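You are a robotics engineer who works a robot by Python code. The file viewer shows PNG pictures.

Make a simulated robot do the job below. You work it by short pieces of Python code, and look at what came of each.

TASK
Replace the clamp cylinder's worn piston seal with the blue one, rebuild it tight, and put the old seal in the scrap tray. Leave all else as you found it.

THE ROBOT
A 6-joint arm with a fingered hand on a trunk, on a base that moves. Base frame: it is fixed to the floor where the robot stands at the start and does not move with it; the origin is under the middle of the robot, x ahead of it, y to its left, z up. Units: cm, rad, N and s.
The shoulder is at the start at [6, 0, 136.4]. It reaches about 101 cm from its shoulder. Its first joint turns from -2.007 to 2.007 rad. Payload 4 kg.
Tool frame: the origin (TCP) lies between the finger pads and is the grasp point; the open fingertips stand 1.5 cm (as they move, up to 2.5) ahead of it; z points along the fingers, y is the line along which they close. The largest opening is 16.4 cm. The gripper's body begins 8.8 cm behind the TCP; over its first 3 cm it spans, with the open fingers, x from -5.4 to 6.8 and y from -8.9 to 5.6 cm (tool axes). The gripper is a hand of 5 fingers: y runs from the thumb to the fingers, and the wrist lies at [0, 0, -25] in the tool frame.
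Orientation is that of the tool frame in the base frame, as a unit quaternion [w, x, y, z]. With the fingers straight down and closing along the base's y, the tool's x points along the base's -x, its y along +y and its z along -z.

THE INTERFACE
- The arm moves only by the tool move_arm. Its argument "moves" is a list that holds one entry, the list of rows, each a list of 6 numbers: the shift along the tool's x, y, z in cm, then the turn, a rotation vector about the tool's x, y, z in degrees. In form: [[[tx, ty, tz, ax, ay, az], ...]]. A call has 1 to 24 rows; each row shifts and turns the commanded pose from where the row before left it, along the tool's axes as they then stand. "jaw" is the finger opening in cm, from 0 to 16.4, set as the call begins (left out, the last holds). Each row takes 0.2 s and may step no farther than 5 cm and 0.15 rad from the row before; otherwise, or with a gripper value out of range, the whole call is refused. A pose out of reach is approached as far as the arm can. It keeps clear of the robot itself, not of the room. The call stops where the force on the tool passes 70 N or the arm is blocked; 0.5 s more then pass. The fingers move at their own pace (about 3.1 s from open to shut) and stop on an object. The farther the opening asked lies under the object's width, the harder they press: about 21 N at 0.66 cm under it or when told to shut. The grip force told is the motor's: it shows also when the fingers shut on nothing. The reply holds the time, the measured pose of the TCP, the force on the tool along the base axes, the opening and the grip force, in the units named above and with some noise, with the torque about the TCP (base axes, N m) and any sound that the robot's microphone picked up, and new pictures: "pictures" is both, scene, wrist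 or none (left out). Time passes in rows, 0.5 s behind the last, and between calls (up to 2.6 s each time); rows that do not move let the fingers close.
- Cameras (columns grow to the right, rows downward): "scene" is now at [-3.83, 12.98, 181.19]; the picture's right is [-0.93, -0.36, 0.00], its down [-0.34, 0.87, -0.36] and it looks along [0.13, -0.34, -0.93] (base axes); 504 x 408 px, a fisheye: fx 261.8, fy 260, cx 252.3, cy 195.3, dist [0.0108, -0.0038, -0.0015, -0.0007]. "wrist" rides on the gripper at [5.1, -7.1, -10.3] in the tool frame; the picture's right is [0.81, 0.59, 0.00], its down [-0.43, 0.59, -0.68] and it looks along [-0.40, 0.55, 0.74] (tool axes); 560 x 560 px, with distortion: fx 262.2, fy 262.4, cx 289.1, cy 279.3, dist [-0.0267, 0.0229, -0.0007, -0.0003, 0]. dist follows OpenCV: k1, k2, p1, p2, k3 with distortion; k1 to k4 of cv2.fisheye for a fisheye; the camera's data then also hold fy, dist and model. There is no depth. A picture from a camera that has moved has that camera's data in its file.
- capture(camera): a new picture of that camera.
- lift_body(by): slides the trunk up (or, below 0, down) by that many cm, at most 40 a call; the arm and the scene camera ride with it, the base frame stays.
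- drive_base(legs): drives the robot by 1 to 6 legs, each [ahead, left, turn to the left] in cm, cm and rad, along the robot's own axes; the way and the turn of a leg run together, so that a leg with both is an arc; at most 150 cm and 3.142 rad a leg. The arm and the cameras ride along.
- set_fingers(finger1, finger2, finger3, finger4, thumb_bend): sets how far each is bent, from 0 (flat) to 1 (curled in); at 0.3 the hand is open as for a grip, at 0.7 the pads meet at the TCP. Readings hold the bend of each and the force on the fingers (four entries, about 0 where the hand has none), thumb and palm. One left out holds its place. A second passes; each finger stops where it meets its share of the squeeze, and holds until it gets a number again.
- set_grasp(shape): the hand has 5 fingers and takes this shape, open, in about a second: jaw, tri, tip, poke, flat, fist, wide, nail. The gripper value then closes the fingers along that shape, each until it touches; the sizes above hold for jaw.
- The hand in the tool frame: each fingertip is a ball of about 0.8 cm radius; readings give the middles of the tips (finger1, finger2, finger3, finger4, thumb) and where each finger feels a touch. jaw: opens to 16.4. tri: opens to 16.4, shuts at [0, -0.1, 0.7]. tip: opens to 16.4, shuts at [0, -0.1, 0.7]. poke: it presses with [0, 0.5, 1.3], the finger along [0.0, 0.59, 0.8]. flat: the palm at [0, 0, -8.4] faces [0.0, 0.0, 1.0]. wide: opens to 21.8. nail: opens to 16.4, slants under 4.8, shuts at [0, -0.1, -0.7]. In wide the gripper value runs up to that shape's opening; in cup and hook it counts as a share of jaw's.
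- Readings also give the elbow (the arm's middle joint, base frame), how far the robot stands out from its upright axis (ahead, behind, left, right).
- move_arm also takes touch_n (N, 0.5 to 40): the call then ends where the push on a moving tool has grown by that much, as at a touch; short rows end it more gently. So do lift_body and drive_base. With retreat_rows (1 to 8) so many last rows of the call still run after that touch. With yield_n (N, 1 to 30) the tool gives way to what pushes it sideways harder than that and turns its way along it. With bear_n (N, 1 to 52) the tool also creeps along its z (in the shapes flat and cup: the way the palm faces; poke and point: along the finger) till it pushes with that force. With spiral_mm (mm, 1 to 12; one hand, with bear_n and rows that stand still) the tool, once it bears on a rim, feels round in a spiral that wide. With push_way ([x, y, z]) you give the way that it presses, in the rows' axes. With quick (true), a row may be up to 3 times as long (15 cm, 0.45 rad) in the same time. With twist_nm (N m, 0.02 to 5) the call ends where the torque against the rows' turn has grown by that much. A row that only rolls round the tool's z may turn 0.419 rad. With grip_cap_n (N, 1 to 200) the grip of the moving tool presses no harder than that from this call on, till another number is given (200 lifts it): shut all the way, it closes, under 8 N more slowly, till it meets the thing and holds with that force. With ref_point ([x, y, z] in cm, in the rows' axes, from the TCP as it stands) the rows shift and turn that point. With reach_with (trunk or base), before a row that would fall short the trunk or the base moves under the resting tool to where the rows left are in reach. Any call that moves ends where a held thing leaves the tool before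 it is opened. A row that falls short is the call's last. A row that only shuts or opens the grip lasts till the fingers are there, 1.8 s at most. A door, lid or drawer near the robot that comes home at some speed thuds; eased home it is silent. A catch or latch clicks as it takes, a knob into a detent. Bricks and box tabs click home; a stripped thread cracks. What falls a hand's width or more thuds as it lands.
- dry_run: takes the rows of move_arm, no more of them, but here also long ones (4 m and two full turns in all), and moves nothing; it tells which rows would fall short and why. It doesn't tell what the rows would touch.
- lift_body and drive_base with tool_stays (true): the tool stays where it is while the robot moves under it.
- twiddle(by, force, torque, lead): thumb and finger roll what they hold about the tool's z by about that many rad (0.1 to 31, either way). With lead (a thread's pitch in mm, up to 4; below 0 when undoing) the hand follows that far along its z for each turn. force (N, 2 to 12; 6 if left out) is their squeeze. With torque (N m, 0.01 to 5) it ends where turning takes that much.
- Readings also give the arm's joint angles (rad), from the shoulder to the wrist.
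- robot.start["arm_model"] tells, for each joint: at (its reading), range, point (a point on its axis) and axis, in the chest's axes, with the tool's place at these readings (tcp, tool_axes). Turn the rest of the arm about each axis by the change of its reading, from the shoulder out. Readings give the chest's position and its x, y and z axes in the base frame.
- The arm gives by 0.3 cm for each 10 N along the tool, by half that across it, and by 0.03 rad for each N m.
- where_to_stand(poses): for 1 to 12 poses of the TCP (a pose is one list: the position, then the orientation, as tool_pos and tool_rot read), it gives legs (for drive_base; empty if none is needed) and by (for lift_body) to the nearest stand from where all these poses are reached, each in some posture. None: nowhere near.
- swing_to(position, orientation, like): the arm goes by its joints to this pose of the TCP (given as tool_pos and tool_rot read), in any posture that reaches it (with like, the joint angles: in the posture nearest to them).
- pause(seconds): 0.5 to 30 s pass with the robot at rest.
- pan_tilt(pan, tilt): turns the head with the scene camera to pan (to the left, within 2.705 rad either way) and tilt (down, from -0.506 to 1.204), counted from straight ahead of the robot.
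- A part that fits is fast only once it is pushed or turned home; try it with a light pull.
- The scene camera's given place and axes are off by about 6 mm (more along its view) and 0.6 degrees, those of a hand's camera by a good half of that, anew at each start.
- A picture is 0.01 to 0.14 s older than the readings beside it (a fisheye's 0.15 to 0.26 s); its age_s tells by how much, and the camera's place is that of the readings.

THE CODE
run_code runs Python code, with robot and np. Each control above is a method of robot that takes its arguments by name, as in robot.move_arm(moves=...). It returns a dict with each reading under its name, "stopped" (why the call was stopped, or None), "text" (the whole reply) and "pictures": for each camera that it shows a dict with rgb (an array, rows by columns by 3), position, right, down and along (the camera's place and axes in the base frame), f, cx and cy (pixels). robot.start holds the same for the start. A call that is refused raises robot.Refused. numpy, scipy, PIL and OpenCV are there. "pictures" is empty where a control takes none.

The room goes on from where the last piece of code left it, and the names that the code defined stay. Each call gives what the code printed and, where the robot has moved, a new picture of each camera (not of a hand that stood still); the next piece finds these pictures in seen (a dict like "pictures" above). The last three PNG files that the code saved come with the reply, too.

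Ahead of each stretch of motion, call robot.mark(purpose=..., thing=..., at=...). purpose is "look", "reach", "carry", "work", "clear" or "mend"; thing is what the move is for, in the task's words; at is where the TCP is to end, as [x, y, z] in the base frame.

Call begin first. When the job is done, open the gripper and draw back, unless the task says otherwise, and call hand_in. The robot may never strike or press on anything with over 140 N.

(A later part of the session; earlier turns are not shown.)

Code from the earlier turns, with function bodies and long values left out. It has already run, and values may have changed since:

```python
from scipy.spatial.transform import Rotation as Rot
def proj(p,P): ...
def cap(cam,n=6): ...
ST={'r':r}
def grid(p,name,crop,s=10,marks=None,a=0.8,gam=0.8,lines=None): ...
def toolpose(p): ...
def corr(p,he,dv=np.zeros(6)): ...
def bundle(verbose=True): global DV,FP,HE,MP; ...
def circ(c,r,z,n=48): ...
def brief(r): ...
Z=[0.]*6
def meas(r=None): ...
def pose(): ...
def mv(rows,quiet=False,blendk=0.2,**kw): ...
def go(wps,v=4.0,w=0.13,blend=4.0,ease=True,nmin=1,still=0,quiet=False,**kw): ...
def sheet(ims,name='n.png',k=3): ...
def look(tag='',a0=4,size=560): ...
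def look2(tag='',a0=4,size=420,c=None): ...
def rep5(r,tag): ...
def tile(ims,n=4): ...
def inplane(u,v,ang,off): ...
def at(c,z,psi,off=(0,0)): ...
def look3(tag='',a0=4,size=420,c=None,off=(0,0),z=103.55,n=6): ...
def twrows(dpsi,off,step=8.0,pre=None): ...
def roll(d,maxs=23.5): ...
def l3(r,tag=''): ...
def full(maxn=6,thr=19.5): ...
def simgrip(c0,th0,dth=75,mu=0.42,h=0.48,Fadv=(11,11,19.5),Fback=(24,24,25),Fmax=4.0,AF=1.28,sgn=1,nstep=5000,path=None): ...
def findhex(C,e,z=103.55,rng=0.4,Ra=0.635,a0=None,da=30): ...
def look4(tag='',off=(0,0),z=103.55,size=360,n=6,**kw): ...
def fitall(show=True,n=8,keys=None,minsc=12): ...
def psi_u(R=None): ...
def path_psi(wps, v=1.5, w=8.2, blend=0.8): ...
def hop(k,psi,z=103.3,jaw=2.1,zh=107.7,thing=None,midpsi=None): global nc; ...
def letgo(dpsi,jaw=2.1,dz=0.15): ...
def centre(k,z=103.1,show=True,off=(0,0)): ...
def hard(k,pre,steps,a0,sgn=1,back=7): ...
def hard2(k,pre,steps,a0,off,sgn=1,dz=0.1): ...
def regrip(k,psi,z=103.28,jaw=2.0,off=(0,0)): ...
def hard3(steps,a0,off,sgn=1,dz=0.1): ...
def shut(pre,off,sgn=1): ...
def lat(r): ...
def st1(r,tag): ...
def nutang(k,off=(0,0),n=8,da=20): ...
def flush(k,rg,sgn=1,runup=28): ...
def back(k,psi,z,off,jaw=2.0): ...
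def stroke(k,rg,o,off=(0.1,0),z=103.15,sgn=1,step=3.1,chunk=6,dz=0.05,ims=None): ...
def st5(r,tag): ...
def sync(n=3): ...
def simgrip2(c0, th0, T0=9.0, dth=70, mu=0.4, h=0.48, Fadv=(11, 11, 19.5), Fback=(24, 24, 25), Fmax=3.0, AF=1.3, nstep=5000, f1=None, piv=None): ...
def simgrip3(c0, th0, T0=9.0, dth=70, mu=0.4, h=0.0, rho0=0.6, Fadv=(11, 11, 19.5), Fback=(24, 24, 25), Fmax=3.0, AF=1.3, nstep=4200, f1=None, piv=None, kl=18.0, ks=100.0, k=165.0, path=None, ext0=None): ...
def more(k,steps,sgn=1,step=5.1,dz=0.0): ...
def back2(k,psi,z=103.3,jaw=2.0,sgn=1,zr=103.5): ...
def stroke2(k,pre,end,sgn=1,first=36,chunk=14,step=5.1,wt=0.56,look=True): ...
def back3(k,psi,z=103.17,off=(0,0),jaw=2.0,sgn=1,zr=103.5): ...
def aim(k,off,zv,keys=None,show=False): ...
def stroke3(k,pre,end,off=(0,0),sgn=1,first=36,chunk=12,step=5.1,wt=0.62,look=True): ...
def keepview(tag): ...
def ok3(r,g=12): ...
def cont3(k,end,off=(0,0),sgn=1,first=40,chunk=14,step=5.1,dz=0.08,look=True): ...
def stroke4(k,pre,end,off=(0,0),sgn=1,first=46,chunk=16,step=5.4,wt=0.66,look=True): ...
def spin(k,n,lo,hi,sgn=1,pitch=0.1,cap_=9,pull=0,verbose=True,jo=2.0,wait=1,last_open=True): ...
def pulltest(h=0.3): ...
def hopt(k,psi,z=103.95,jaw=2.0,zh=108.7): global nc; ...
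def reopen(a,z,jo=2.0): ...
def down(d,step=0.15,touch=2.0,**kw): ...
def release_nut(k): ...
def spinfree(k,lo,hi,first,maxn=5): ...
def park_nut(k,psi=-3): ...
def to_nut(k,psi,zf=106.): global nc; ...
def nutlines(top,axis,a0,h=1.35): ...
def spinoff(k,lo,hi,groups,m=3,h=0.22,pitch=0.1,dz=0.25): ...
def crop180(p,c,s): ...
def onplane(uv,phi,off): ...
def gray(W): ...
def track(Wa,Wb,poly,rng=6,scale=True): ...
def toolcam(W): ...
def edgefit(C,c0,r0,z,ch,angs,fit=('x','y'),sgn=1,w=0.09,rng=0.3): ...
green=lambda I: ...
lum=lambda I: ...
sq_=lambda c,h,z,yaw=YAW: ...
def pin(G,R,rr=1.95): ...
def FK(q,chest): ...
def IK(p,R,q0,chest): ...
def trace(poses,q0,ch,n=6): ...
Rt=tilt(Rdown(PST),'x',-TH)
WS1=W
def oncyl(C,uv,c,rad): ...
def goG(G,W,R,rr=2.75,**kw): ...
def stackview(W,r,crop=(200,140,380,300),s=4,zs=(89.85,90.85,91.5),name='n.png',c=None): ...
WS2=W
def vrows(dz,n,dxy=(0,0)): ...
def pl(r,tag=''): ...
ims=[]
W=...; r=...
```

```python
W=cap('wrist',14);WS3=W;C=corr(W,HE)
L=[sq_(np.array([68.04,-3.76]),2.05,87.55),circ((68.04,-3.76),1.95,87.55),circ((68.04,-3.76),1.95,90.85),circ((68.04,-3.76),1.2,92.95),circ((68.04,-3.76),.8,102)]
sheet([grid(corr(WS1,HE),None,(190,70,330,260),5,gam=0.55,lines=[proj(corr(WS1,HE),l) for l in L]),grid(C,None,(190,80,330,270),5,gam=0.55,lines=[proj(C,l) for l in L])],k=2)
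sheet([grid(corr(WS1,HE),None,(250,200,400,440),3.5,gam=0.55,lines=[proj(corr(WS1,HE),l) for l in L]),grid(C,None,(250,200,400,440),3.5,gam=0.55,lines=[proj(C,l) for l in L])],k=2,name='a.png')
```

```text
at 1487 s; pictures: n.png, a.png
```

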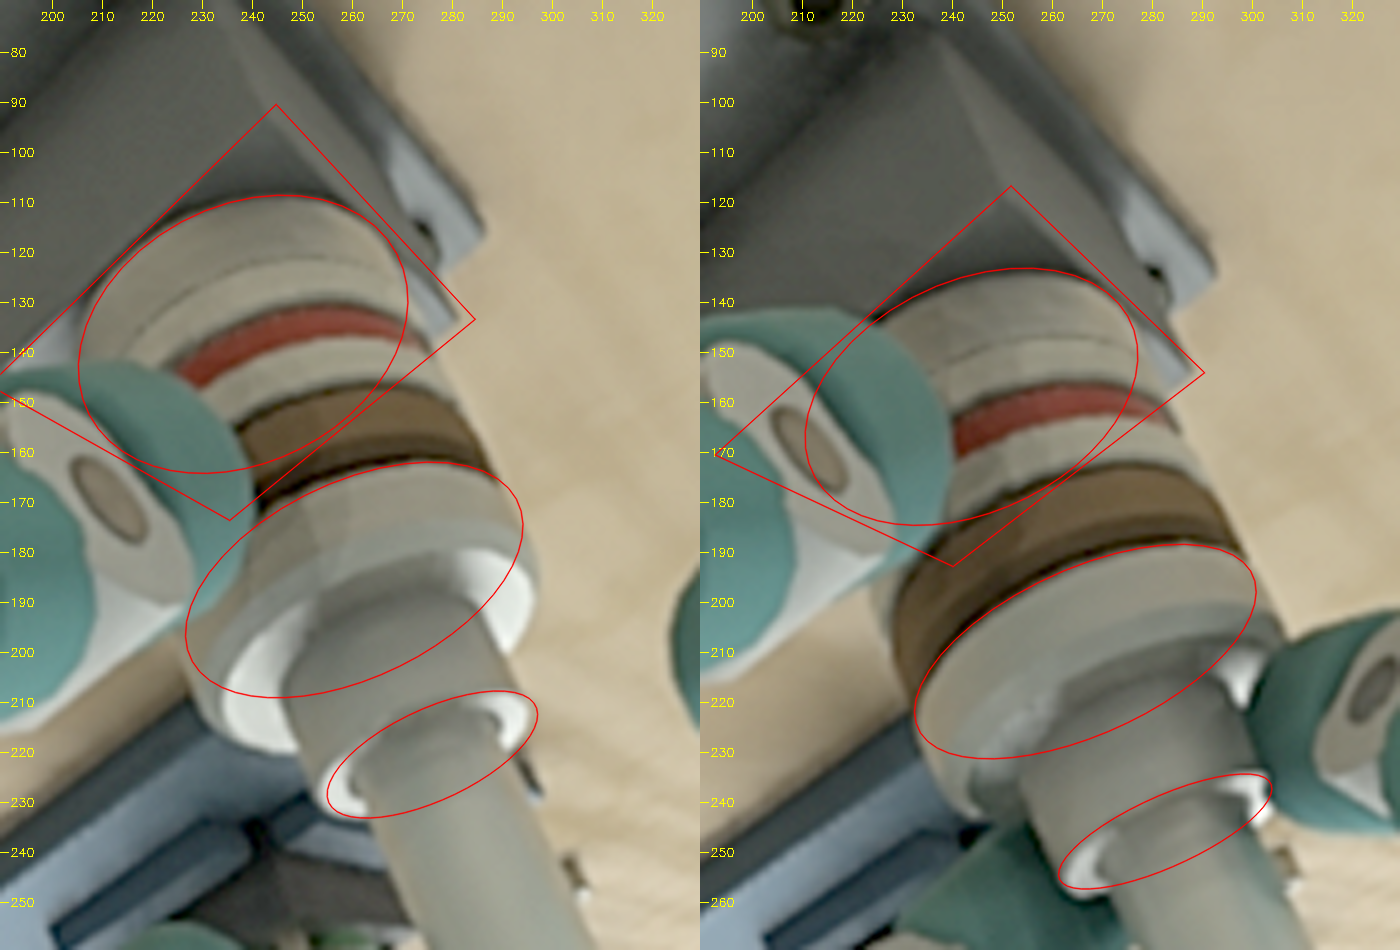

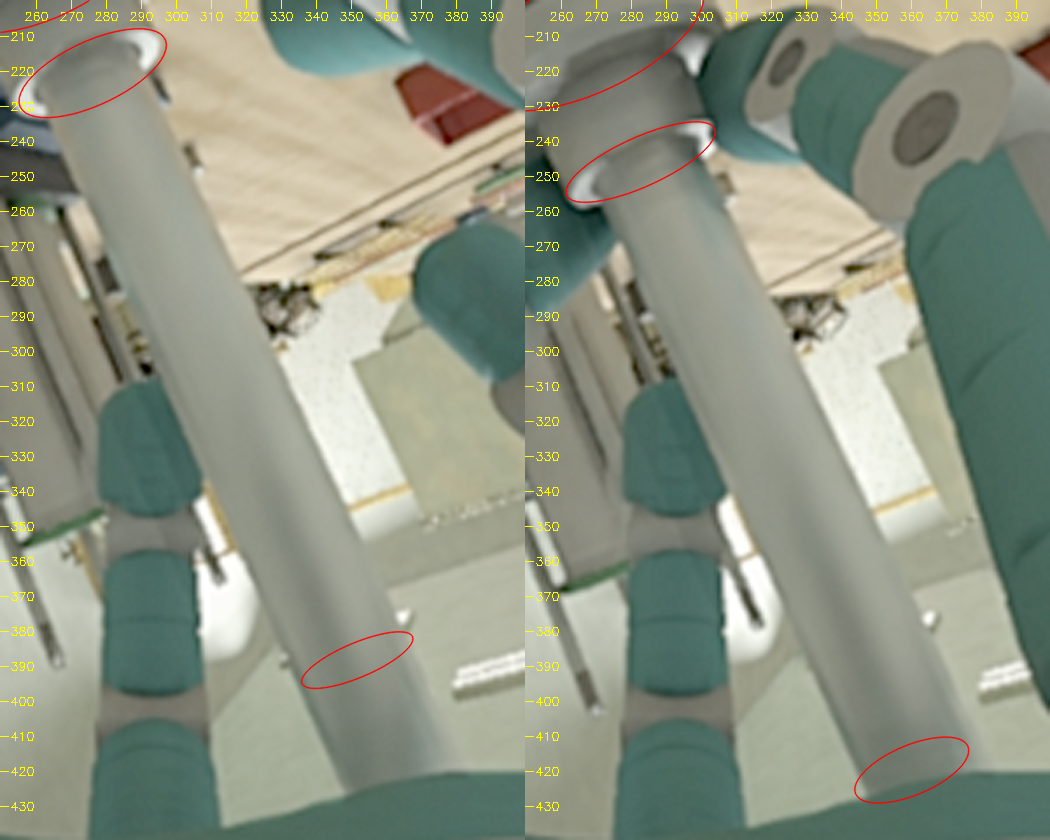

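```python
ims=[]
for i in range(2):
    r=mv(vrows(0.17,1)+[Z]*2,blendk=0,quiet=True);pl(r)
    W=cap('wrist',8);C=corr(W,HE);ims.append(grid(C,None,(190,80,330,270),5,gam=0.55,lines=[proj(C,l) for l in L]))
sheet(ims,k=2)
```

```text
t 1487.8 z 94.14 F [-0.44, 0.3, -3.09] ff 5.2 5.2 tips [[69.97, -4.11, 93.07], [66.7, -4.29, 93.05]] touch [[69.38, -3.94, 93.04], [67.14, -4.07, 93.04]] 
 t 1488.5 z 94.25 F [-0.35, 0.19, -3.55] ff 5.2 5.3 tips [[69.81, -3.91, 93.18], [66.54, -4.09, 93.16]] touch [[69.24, -3.77, 93.12], [67.1, -3.84, 93.12]]
at 1489 s; pictures: scene, wrist, n.png
```

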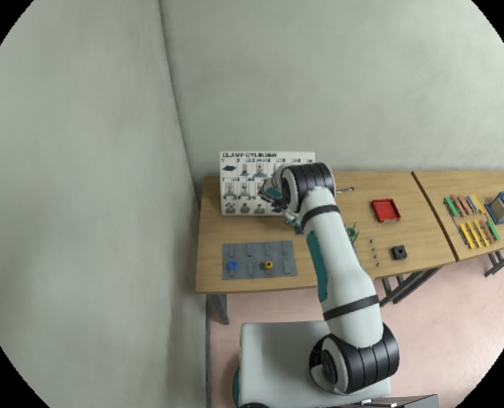

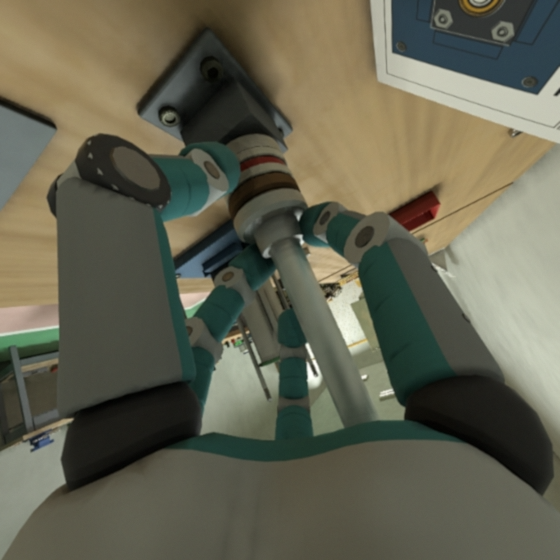

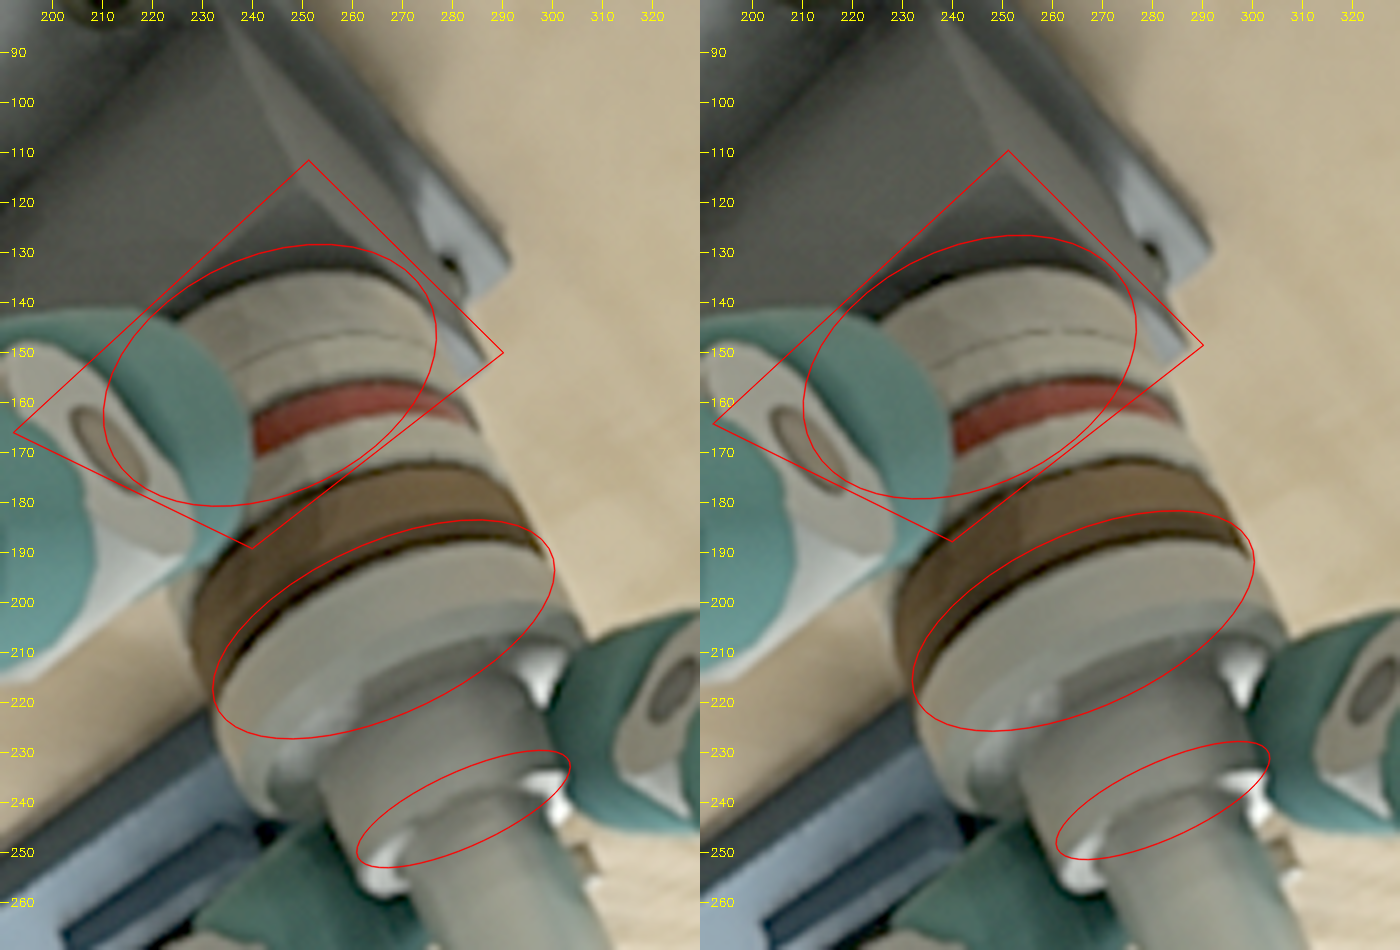

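```python
r=mv(vrows(-0.25,1,(0.25,0))+[Z]*2,blendk=0,quiet=True);pl(r,'side')
for i in range(4):
    if abs(r['mean force'][0])>2.8: break
    r=mv(vrows(0,1,(0.17,0))+[Z]*2,blendk=0,quiet=True);pl(r,'side')
W=cap('wrist',8);C=corr(W,HE);grid(C,'a.png',(190,80,330,270),5,gam=0.55,lines=[proj(C,l) for l in L]);
```

```text
side t 1489.2 z 93.87 F [-0.41, 0.28, -3.15] ff 5.0 5.2 tips [[70.02, -3.98, 92.79], [66.74, -4.16, 92.78]] touch [[69.42, -3.79, 92.75], [67.19, -3.98, 92.84]] 
side t 1489.9 z 94.07 F [-1.87, -0.03, -2.85] ff 4.4 6.2 tips [[70.02, -3.89, 92.95], [66.91, -4.08, 92.98]] touch [[69.53, -3.72, 92.98], [67.35, -3.91, 93.0]] 
side t 1490.6 z 94.14 F [-3.4, 0.28, -0.74] ff 3.4 6.7 tips [[69.9, -4.09, 93.43], [66.9, -4.24, 93.04]] touch [[69.49, -3.99, 92.95], [67.37, -4.02, 92.95]]
at 1491 s; pictures: scene, wrist, a.png
```

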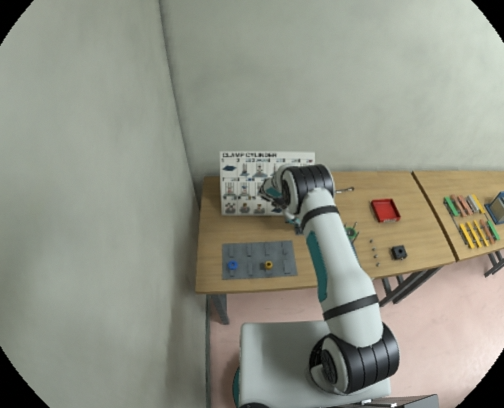

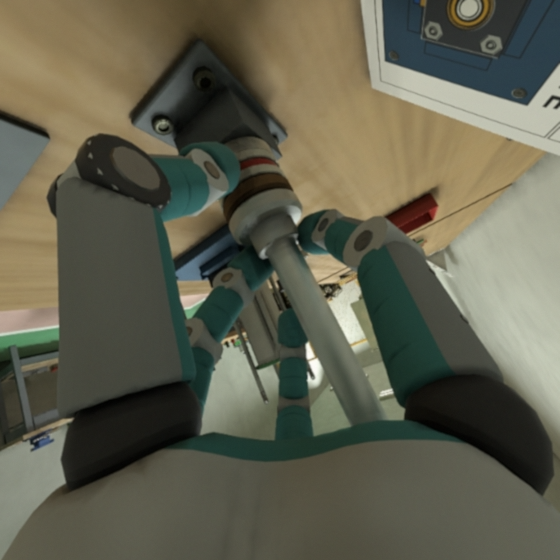

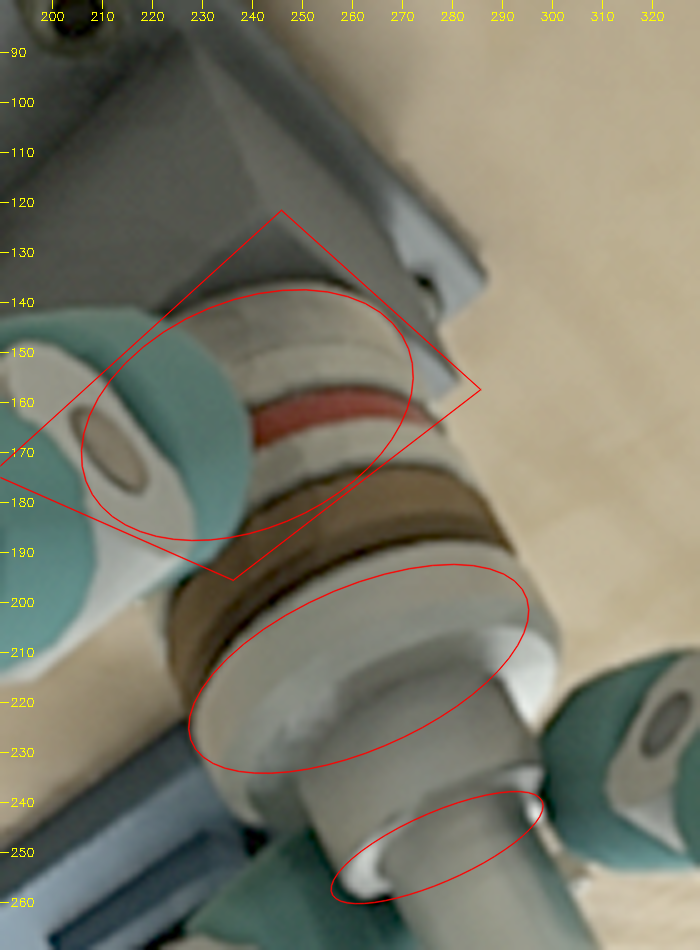

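```python
robot.mark(purpose='mend',thing='piston top (grey sleeve)',at=[68.12,-3.75,92.0])
print(pose()[0])
r=mv(vrows(0,1,(-0.55,0.05)),blendk=0,quiet=True);pl(r,'back')
for i in range(3):
    r=robot.set_fingers(finger1=0.565,finger4=0.565);ST['r']=r
    if max(r['bend'][0],r['bend'][3])<0.58: break
pl(r,'open');print(r['bend'],r['fingertips'])
r=go([((68.12,-3.78,92.0),Rt)],v=1.0,touch_n=4,still=1,quiet=True);pl(r,'down')
W=cap('wrist',10);C=stackview(W,r,c=np.array([68.04,-3.76]))
```

```text
[68.68706034 -3.82219742 94.0748105 ]
back t 1491.3 z 94.21 F [-0.7, -0.7, 0.6] ff 4.8 4.0 tips [[69.27, -4.17, 93.72], [66.69, -4.03, 93.18]] touch [[68.89, -3.9, 93.37], [67.24, -3.9, 93.07]] 
open t 1493.5 z 94.2 F [0.03, 0.47, -0.18] ff 0.0 0.0 tips [[71.61, -2.97, 93.08], [64.64, -3.48, 92.86]] touch [None, None] 
[0.56, 0.48, 0.48, 0.56, 0.48] [[3.49, -1.1, 0.54], [3.09, 4.33, 0.62], [-3.07, 4.27, 0.76], [-3.5, -1.17, 0.73], [0.0, -5.32, 0.64]]
down t 1494.9 z 92.04 F [-0.8, 0.0, 0.1] ff 0.0 0.0 tips [[71.71, -3.14, 90.92], [64.74, -3.64, 90.7]] touch [None, None] 
pc [68.08 -3.76 91.98] tips [[71.54, -3.09, 90.86], [64.57, -3.6, 90.65], [67.87, -0.23, 87.96]]
at 1495 s; pictures: scene, wrist, n.png
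```

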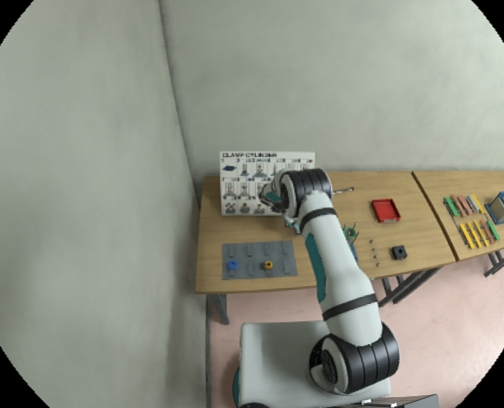

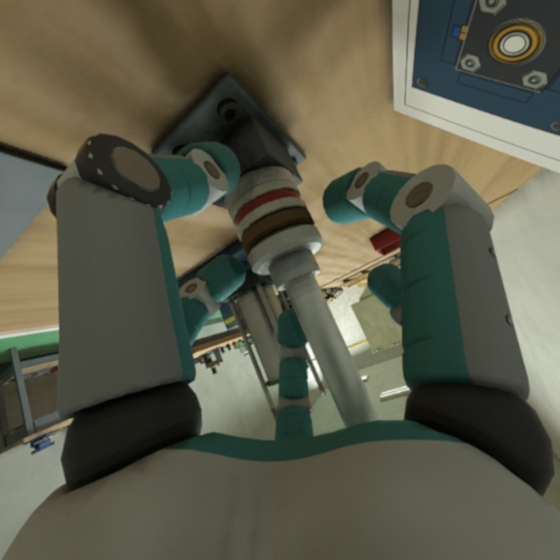

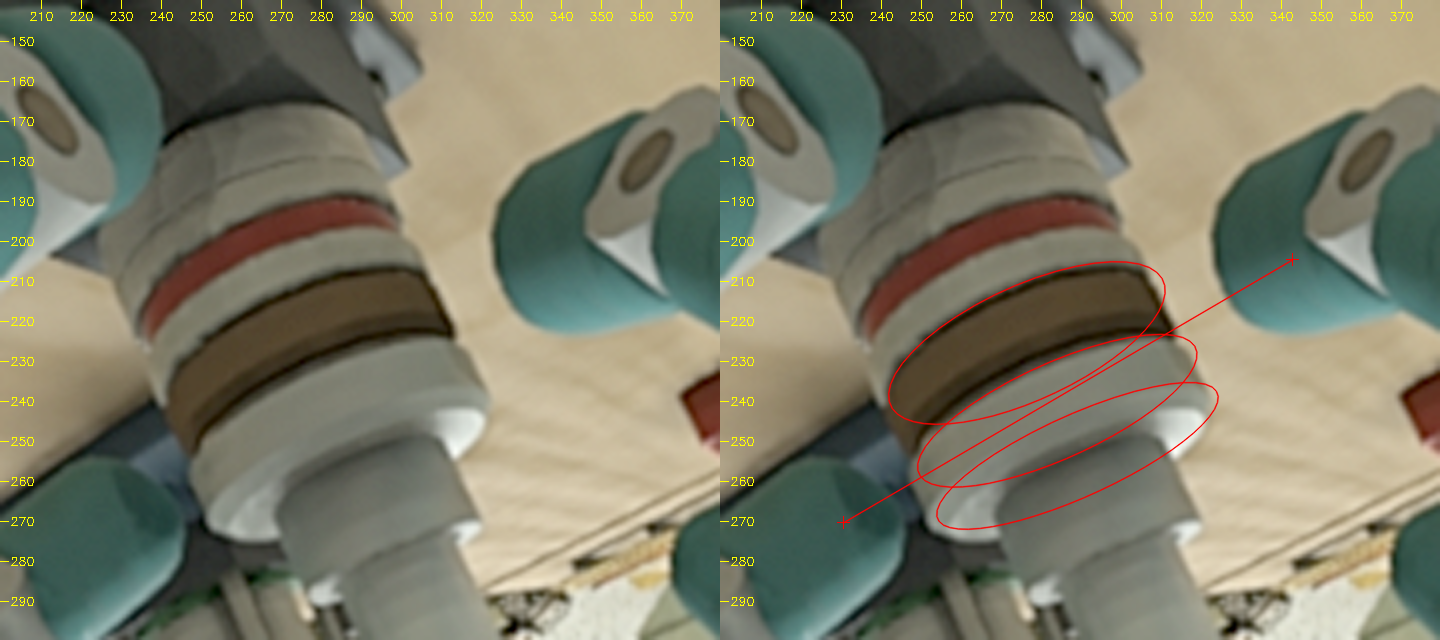

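```python
for i in range(5):
    r=robot.set_fingers(finger1=0.72,finger4=0.72);ST['r']=r;pl(r)
    if min(r['finger forces'][0],r['finger forces'][3])>6: break
print(r['bend'])
W=cap('wrist',10);C=stackview(W,r,c=np.array([68.04,-3.76]))
```

```text
t 1496.2 z 92.08 F [-0.17, 0.16, 0.0] ff 2.1 2.5 tips [[70.72, -3.85, 90.83], [65.78, -4.08, 90.69]] touch [[70.1, -3.61, 90.9], [66.18, -3.89, 90.77]] 
 t 1497.1 z 92.03 F [-0.55, 1.07, 0.36] ff 5.1 5.6 tips [[70.7, -3.97, 90.66], [65.86, -4.26, 90.68]] touch [[70.15, -3.74, 90.78], [66.33, -3.97, 90.78]] 
 t 1498.0 z 92.03 F [0.16, 0.81, 0.02] ff 6.4 6.1 tips [[70.62, -4.07, 90.81], [65.71, -4.2, 90.64]] touch [[70.07, -3.77, 90.75], [66.32, -4.01, 90.72]] 
[0.6, 0.48, 0.48, 0.59, 0.48]
pc [68.09 -3.74 91.97] tips [[70.45, -4.02, 90.75], [65.54, -4.17, 90.58], [67.87, -0.21, 87.95]]
at 1498 s; pictures: scene, wrist, n.png
```

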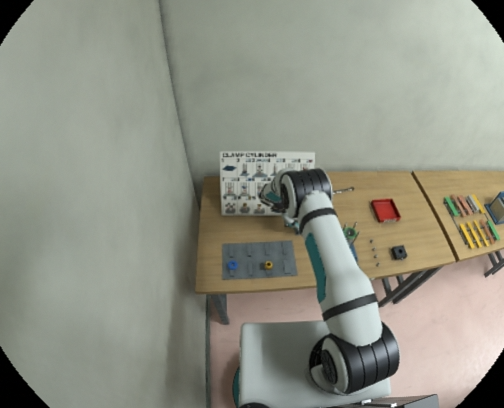

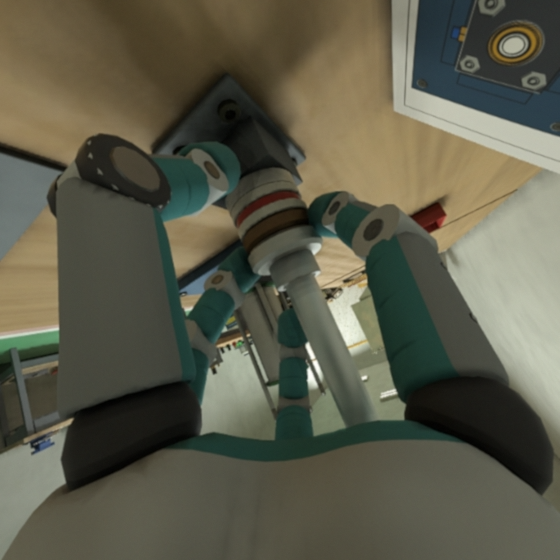

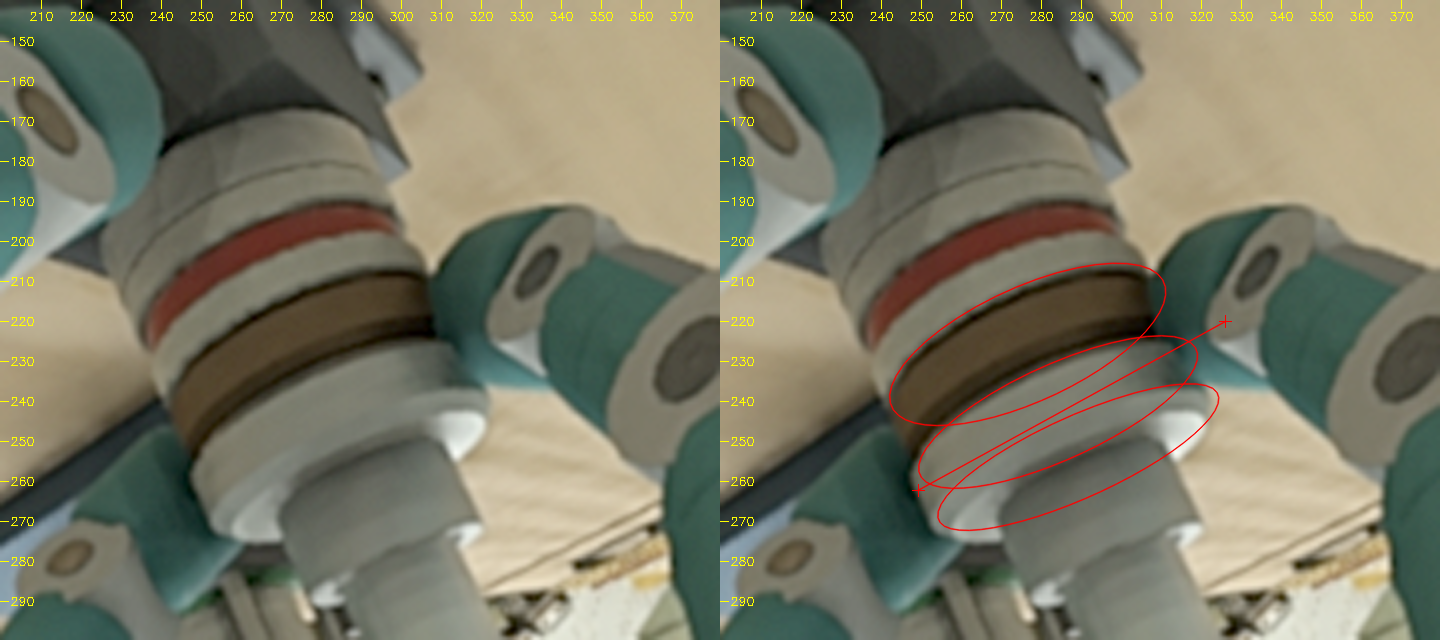

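```python
robot.mark(purpose='work',thing='piston top (slide it up the rod)',at=[68.0,-3.85,107.0])
r=mv(vrows(0.1,2,(0.35,0.08))+[Z]*2,blendk=0,quiet=True);pl(r,'side')
for i in range(4):
    if abs(r['mean force'][0])>3.0: break
    r=mv(vrows(0.04,1,(0.14,0))+[Z]*2,blendk=0,quiet=True);pl(r,'side')
ims=[]
for i in range(4):
    r=mv(vrows(0.15,1,(0.02,0))+[Z]*2,blendk=0,quiet=True);pl(r,'pull')
    W=cap('wrist',5);C=corr(W,HE);ims.append(grid(C,None,(205,130,345,290),2.6,gam=0.55,lines=[proj(C,l) for l in L[:3]]))
    if i>0 and r['mean force'][2]>-1.5: break
sheet(ims,k=4)
```

```text
side t 1499.2 z 92.07 F [-0.73, -0.16, -1.82] ff 4.7 6.1 tips [[70.54, -3.73, 90.79], [66.03, -4.21, 90.8]] touch [[70.1, -3.57, 90.9], [66.29, -4.06, 90.89]] stopped in row 4: the held thing left the tool; the commande
side t 1500.1 z 92.1 F [-2.14, -0.26, -1.58] ff 4.5 6.5 tips [[70.6, -3.91, 90.86], [66.16, -4.31, 90.83]] touch [[70.12, -3.71, 90.91], [66.49, -4.12, 90.84]] 
side t 1501.1 z 92.24 F [-1.95, -0.01, -0.06] ff 3.9 6.7 tips [[70.43, -4.15, 91.34], [66.36, -4.31, 90.93]] touch [[70.16, -4.06, 91.31], [66.58, -4.18, 90.97]] 
side t 1501.8 z 92.07 F [-2.23, -0.2, -1.08] ff 4.1 7.8 tips [[70.21, -4.14, 91.18], [66.22, -4.26, 90.77]] touch [[70.02, -4.04, 91.26], [66.46, -4.27, 90.76]] 
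side t 1502.5 z 92.17 F [-2.98, -0.41, -0.76] ff 4.0 8.2 tips [[70.37, -4.14, 91.28], [66.32, -4.36, 90.94]] touch [[70.02, -4.02, 91.24], [66.45, -4.33, 90.91]] 
pull t 1503.4 z 92.31 F [-3.38, -0.18, -0.89] ff 3.9 8.3 tips [[70.43, -4.14, 91.42], [66.54, -4.32, 90.91]] touch [[70.16, -4.05, 91.46], [66.52, -4.17, 90.93]] 
pull t 1504.5 z 92.51 F [-2.86, -0.39, -2.94] ff 4.0 8.4 tips [[70.3, -4.03, 91.6], [66.4, -4.25, 91.19]] touch [[70.2, -4.05, 91.56], [66.61, -4.06, 91.1]] 
pull t 1505.3 z 92.48 F [-2.57, -0.98, -0.02] ff 3.5 8.3 tips [[70.59, -3.93, 91.44], [66.46, -4.22, 90.88]] touch [[70.3, -3.92, 91.49], [66.66, -4.05, 91.0]]
at 1505 s; pictures: scene, wrist, n.png
```

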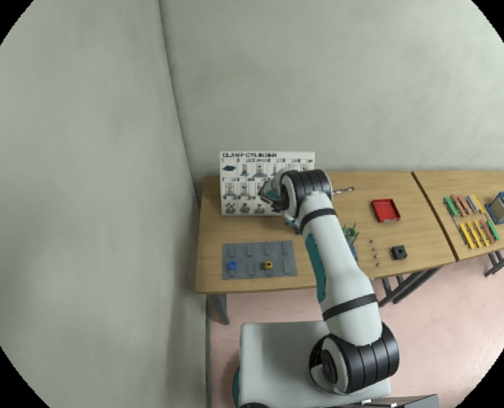

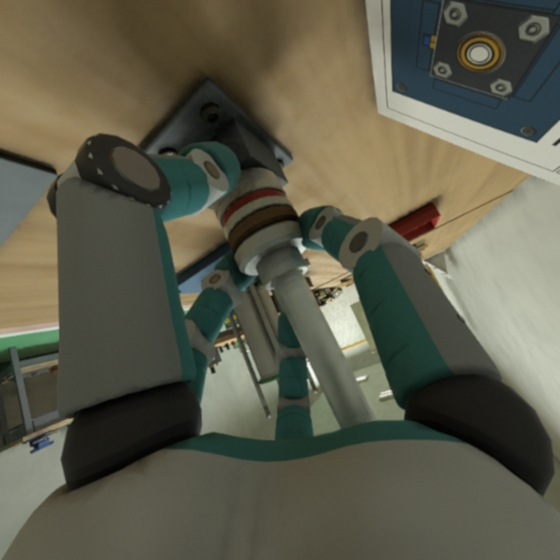

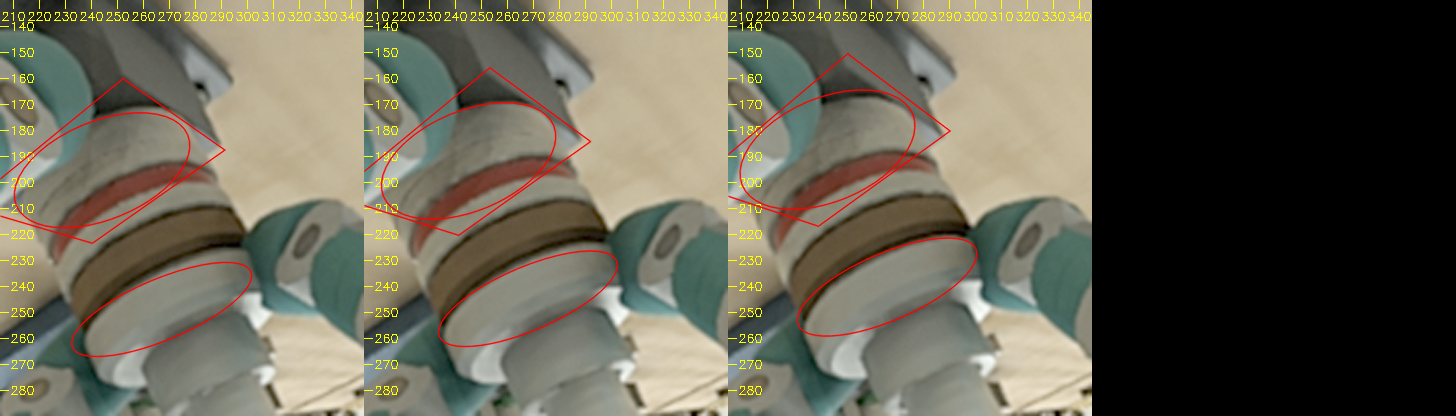

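```python
print(r['text'])
p,R=meas();print('rot err',np.degrees(Rot.from_matrix(R@Rt.T).as_rotvec()).round(2),'cmd',pose()[0],np.degrees(Rot.from_matrix(pose()[1]@Rt.T).as_rotvec()).round(2))
W=cap('wrist',12);C=corr(W,HE);pc,Rc=toolpose(W);print(pc,np.degrees(Rot.from_matrix(Rc@Rt.T).as_rotvec()).round(2))
grid(C,'a.png',(190,110,360,320),5,gam=0.55,lines=[proj(C,l) for l in L]);
```

```text
time_s: 1505.3
tool_pos: [69.08, -3.75, 92.48]
tool_rot: [0.358, 0.933, 0.029, 0.013]
force: [-2.3, -1.3, -0.6]
mean force: [-2.57, -0.98, -0.02]
moment: [-0.01, 0.03, 0.01]
grip_width: 3.61
grasp_force: 6.1
shape: fingers
bend: [0.65, 0.48, 0.48, 0.59, 0.48]
finger forces: [3.5, 0.0, 0.0, 8.3, 0.1, 0.0]
fingertips: [[1.49, -0.49, 0.96], [3.09, 4.33, 0.62], [-3.07, 4.27, 0.76], [-2.65, -0.84, 1.39], [0.0, -5.32, 0.64]]
touch: [[1.2, -0.48, 0.9], -, -, [-2.44, -0.88, 1.19], -]
joint angles: [-0.204, 1.333, 0.0, 1.152, -0.897, 1.009, 2.351]
elbow: [40.54, 7.06, 140.9]
joints allow a turn about the tool's z of: [0.524, -5.236]
trunk travel left (down, up): [-89.2, 9.8]
robot x, y, heading: [0.49, -0.26, -0.003]
stands out: [75.4, 30.8, 30.8, 30.8]
chest position: [0.35, 0.21, 136.3]
chest axes: [[1.0, 0.0, -0.0024], [0.0, 1.0, -0.0012], [0.0024, 0.0012, 1.0]]
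head pan, tilt: [-0.002, 0.848]
stops so far: 3, the hardest at 118 N
rot err [ 0.02 -0.2  -0.01] cmd [69.06 -3.68 92.68] [ 0.02 -0.13 -0.16]
[68.90478022 -3.86234158 92.55902857] [ 0.16 -0.09 -0.06]
at 1505 s; pictures: a.png
```

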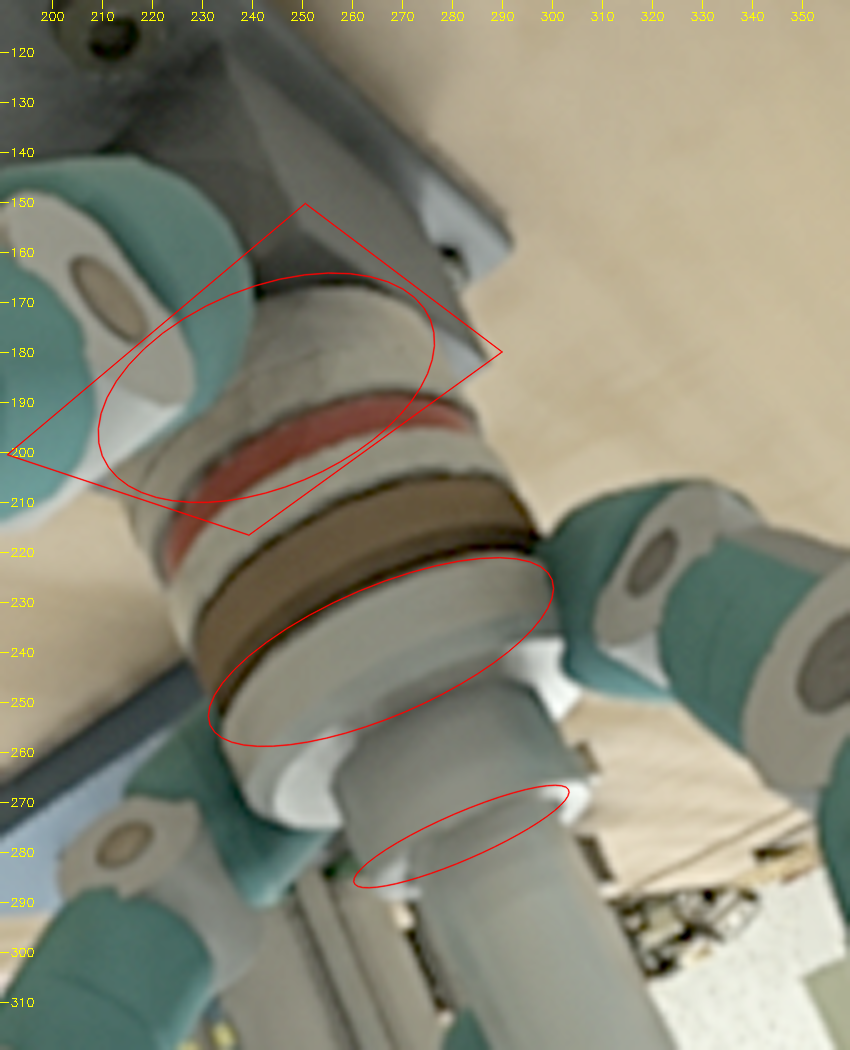

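```python
robot.mark(purpose='mend',thing='piston top (grey sleeve)',at=[68.12,-3.75,92.0])
for i in range(3):
    r=robot.set_fingers(finger1=0.565,finger4=0.54);ST['r']=r
    if max(r['bend'][0],r['bend'][3])<0.6: break
pl(r,'open');print(r['bend'])
ST['cmd']=(pose()[0],pose()[1])
r=go([((68.12,-3.75,91.95),Rt)],v=0.7,still=1,quiet=True);pl(r,'down')
for i in range(5):
    r=robot.set_fingers(finger1=0.72,finger4=0.72);ST['r']=r;pl(r)
    if min(r['finger forces'][0],r['finger forces'][3])>5.8: break
W=cap('wrist',10);C=stackview(W,r,c=np.array([68.04,-3.76]))
```

```text
open t 1506.6 z 92.71 F [-0.95, -0.44, 0.06] ff 0.0 0.0 tips [[72.0, -3.38, 91.37], [65.38, -3.71, 91.24]] touch [None, None] 
[0.58, 0.48, 0.48, 0.53, 0.48]
down t 1507.6 z 91.97 F [0.8, -0.9, 0.4] ff 0.1 0.0 tips [[71.73, -3.09, 90.74], [64.29, -3.48, 90.52]] touch [None, None] 
 t 1508.8 z 91.99 F [0.08, 0.11, -0.13] ff 2.2 1.6 tips [[70.59, -3.7, 90.8], [65.68, -3.98, 90.8]] touch [[70.04, -3.52, 90.7], [66.3, -3.86, 90.62]] 
 t 1509.7 z 92.0 F [0.53, 1.09, 0.94] ff 5.0 4.0 tips [[70.62, -3.75, 90.72], [65.76, -4.08, 90.67]] touch [[70.08, -3.72, 90.67], [66.35, -3.91, 90.64]] 
 t 1510.6 z 91.93 F [0.77, 1.04, 0.6] ff 5.0 5.5 tips [[70.35, -3.9, 90.75], [65.98, -4.17, 90.77]] touch [[69.94, -3.81, 90.69], [66.17, -4.05, 90.75]] 
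 t 1511.5 z 91.93 F [0.31, 0.25, -0.1] ff 6.4 6.8 tips [[70.37, -4.02, 90.84], [65.96, -4.3, 90.6]] touch [[69.99, -3.84, 90.7], [66.29, -4.06, 90.74]] 
pc [68.08 -3.8  91.95] tips [[70.23, -4.05, 90.87], [65.82, -4.32, 90.62], [67.87, -0.27, 87.92]]
at 1512 s; pictures: scene, wrist, n.png
```

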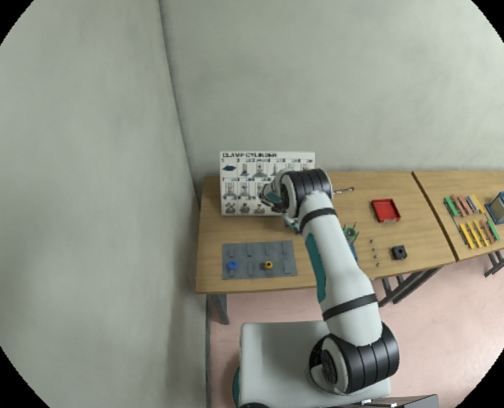

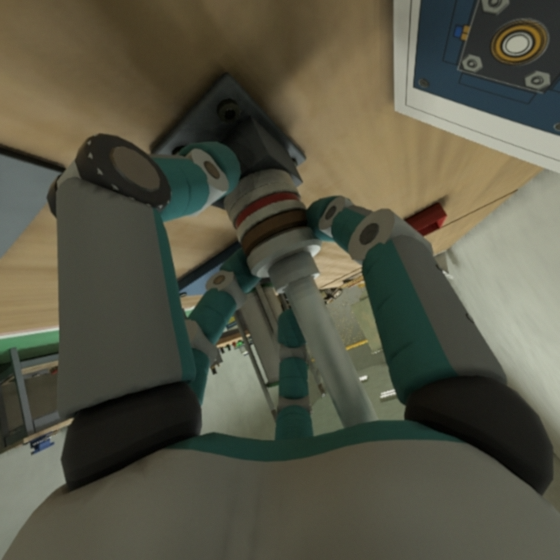

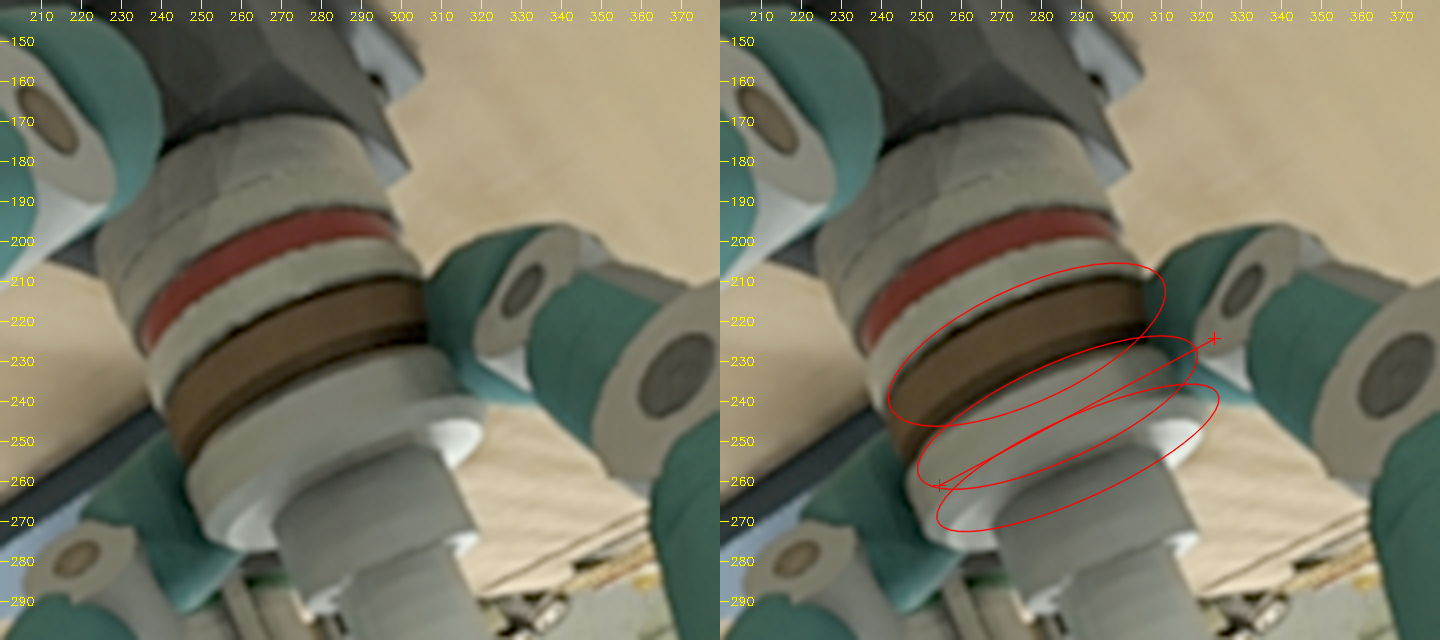

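```python
robot.mark(purpose='work',thing='piston top (slide it up the rod)',at=[68.0,-3.85,107.0])
ims=[]
def shot(): 
    W=cap('wrist',5);C=corr(W,HE);ims.append(grid(C,None,(205,120,345,290),2.6,gam=0.55,lines=[proj(C,l) for l in L[:3]]));return W
r=mv(vrows(0.1,2,(0,-0.4))+[Z]*2,blendk=0,quiet=True);pl(r,'side')
for i in range(3):
    if r.get('mean force',r['force'])[1]>2.2: break
    r=mv(vrows(0.08,1,(0,-0.15))+[Z]*2,blendk=0,quiet=True);pl(r,'side')
shot()
for i in range(3):
    r=mv(vrows(0.2,1,(0,-0.03))+[Z]*2,blendk=0,quiet=True);pl(r,'pull');shot()
sheet(ims,k=4)
```

```text
side t 1512.4 z 91.98 F [-0.36, 1.71, 0.17] ff 6.6 6.5 tips [[70.31, -4.27, 90.74], [65.95, -4.4, 90.63]] touch [[69.92, -4.18, 90.67], [66.25, -4.35, 90.76]] 
side t 1513.1 z 92.11 F [-0.82, 3.12, -0.55] ff 6.7 6.6 tips [[70.18, -4.37, 90.84], [65.92, -4.53, 90.76]] touch [[69.94, -4.21, 90.84], [66.28, -4.34, 90.82]] 
pull t 1513.8 z 92.26 F [-0.11, 2.94, -2.94] ff 7.3 7.0 tips [[70.13, -4.47, 91.05], [65.81, -4.67, 90.91]] touch [[69.86, -4.24, 90.94], [66.34, -4.52, 90.92]] 
pull t 1514.5 z 92.11 F [-0.4, 2.9, -0.1] ff 6.7 6.4 tips [[70.14, -4.39, 90.89], [65.82, -4.61, 90.76]] touch [[69.83, -4.31, 90.9], [66.29, -4.47, 90.85]] stopped in row 2: the held thing left the tool; the commande
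pull t 1515.4 z 92.13 F [0.19, 2.4, -4.8] ff 6.5 6.4 tips [[70.15, -4.42, 90.91], [65.83, -4.64, 90.78]] touch [[69.89, -4.35, 90.9], [66.29, -4.5, 90.84]] stopped in row 3: the held thing left the tool; the commande
at 1515 s; pictures: scene, wrist, n.png
```

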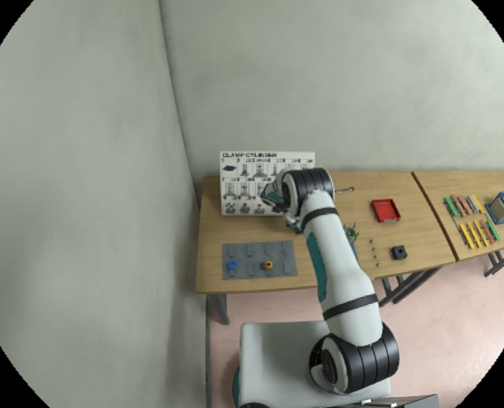

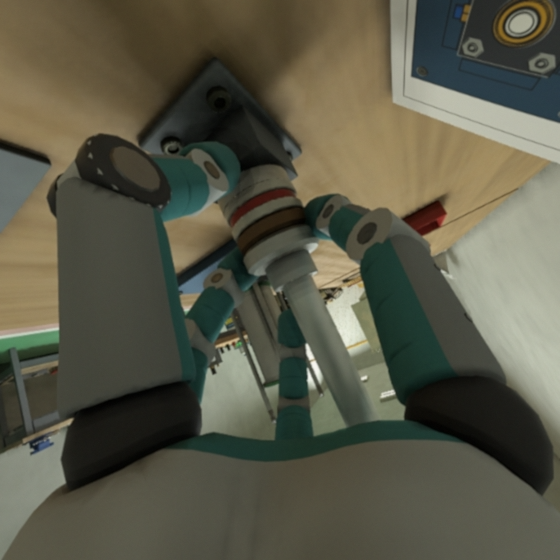

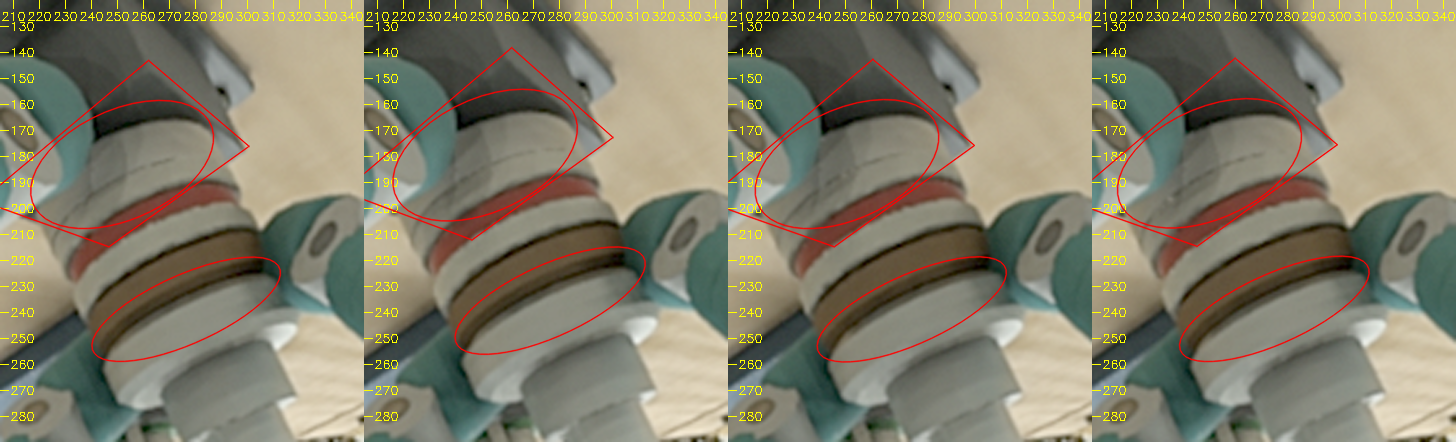

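```python
print(r['text']);print(r['stopped'])
W=cap('wrist',14);C=corr(W,HE);WS4=W
sheet([grid(corr(WS2,HE),None,(215,140,345,300),5.5,gam=0.55),grid(C,None,(215,140,345,300),5.5,gam=0.55)],k=2)
```

```text
time_s: 1515.4
tool_pos: [68.16, -4.31, 92.13]
tool_rot: [0.357, 0.933, 0.029, 0.013]
force: [-0.6, 2.1, 0.6]
mean force: [0.19, 2.4, -4.8]
moment: [0.02, 0.03, -0.03]
grip_width: 3.55
grasp_force: 6.2
shape: fingers
bend: [0.61, 0.48, 0.48, 0.6, 0.48]
finger forces: [6.5, 0.0, 0.1, 6.4, 0.0, 0.1]
fingertips: [[1.97, -0.64, 1.07], [3.09, 4.33, 0.62], [-3.07, 4.27, 0.76], [-2.35, -0.76, 1.12], [0.0, -5.32, 0.64]]
touch: [[1.72, -0.72, 1.02], -, -, [-1.88, -0.8, 1.0], -]
joint angles: [-0.197, 1.319, 0.0, 1.196, -0.916, 0.984, 2.377]
elbow: [40.45, 6.62, 141.53]
joints allow a turn about the tool's z of: [0.524, -5.236]
trunk travel left (down, up): [-89.2, 9.8]
robot x, y, heading: [0.49, -0.26, -0.003]
stands out: [74.6, 30.8, 30.8, 30.8]
chest position: [0.37, 0.26, 136.31]
chest axes: [[1.0, 0.0, -0.0025], [0.0, 1.0, -0.0015], [0.0025, 0.0015, 1.0]]
head pan, tilt: [-0.002, 0.848]
stops so far: 3, the hardest at 118 N
stopped in row 3: the held thing left the tool; the commanded pose is now the measured one
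stopped in row 3: the held thing left the tool; the commanded pose is now the measured one
at 1515 s; pictures: n.png
```

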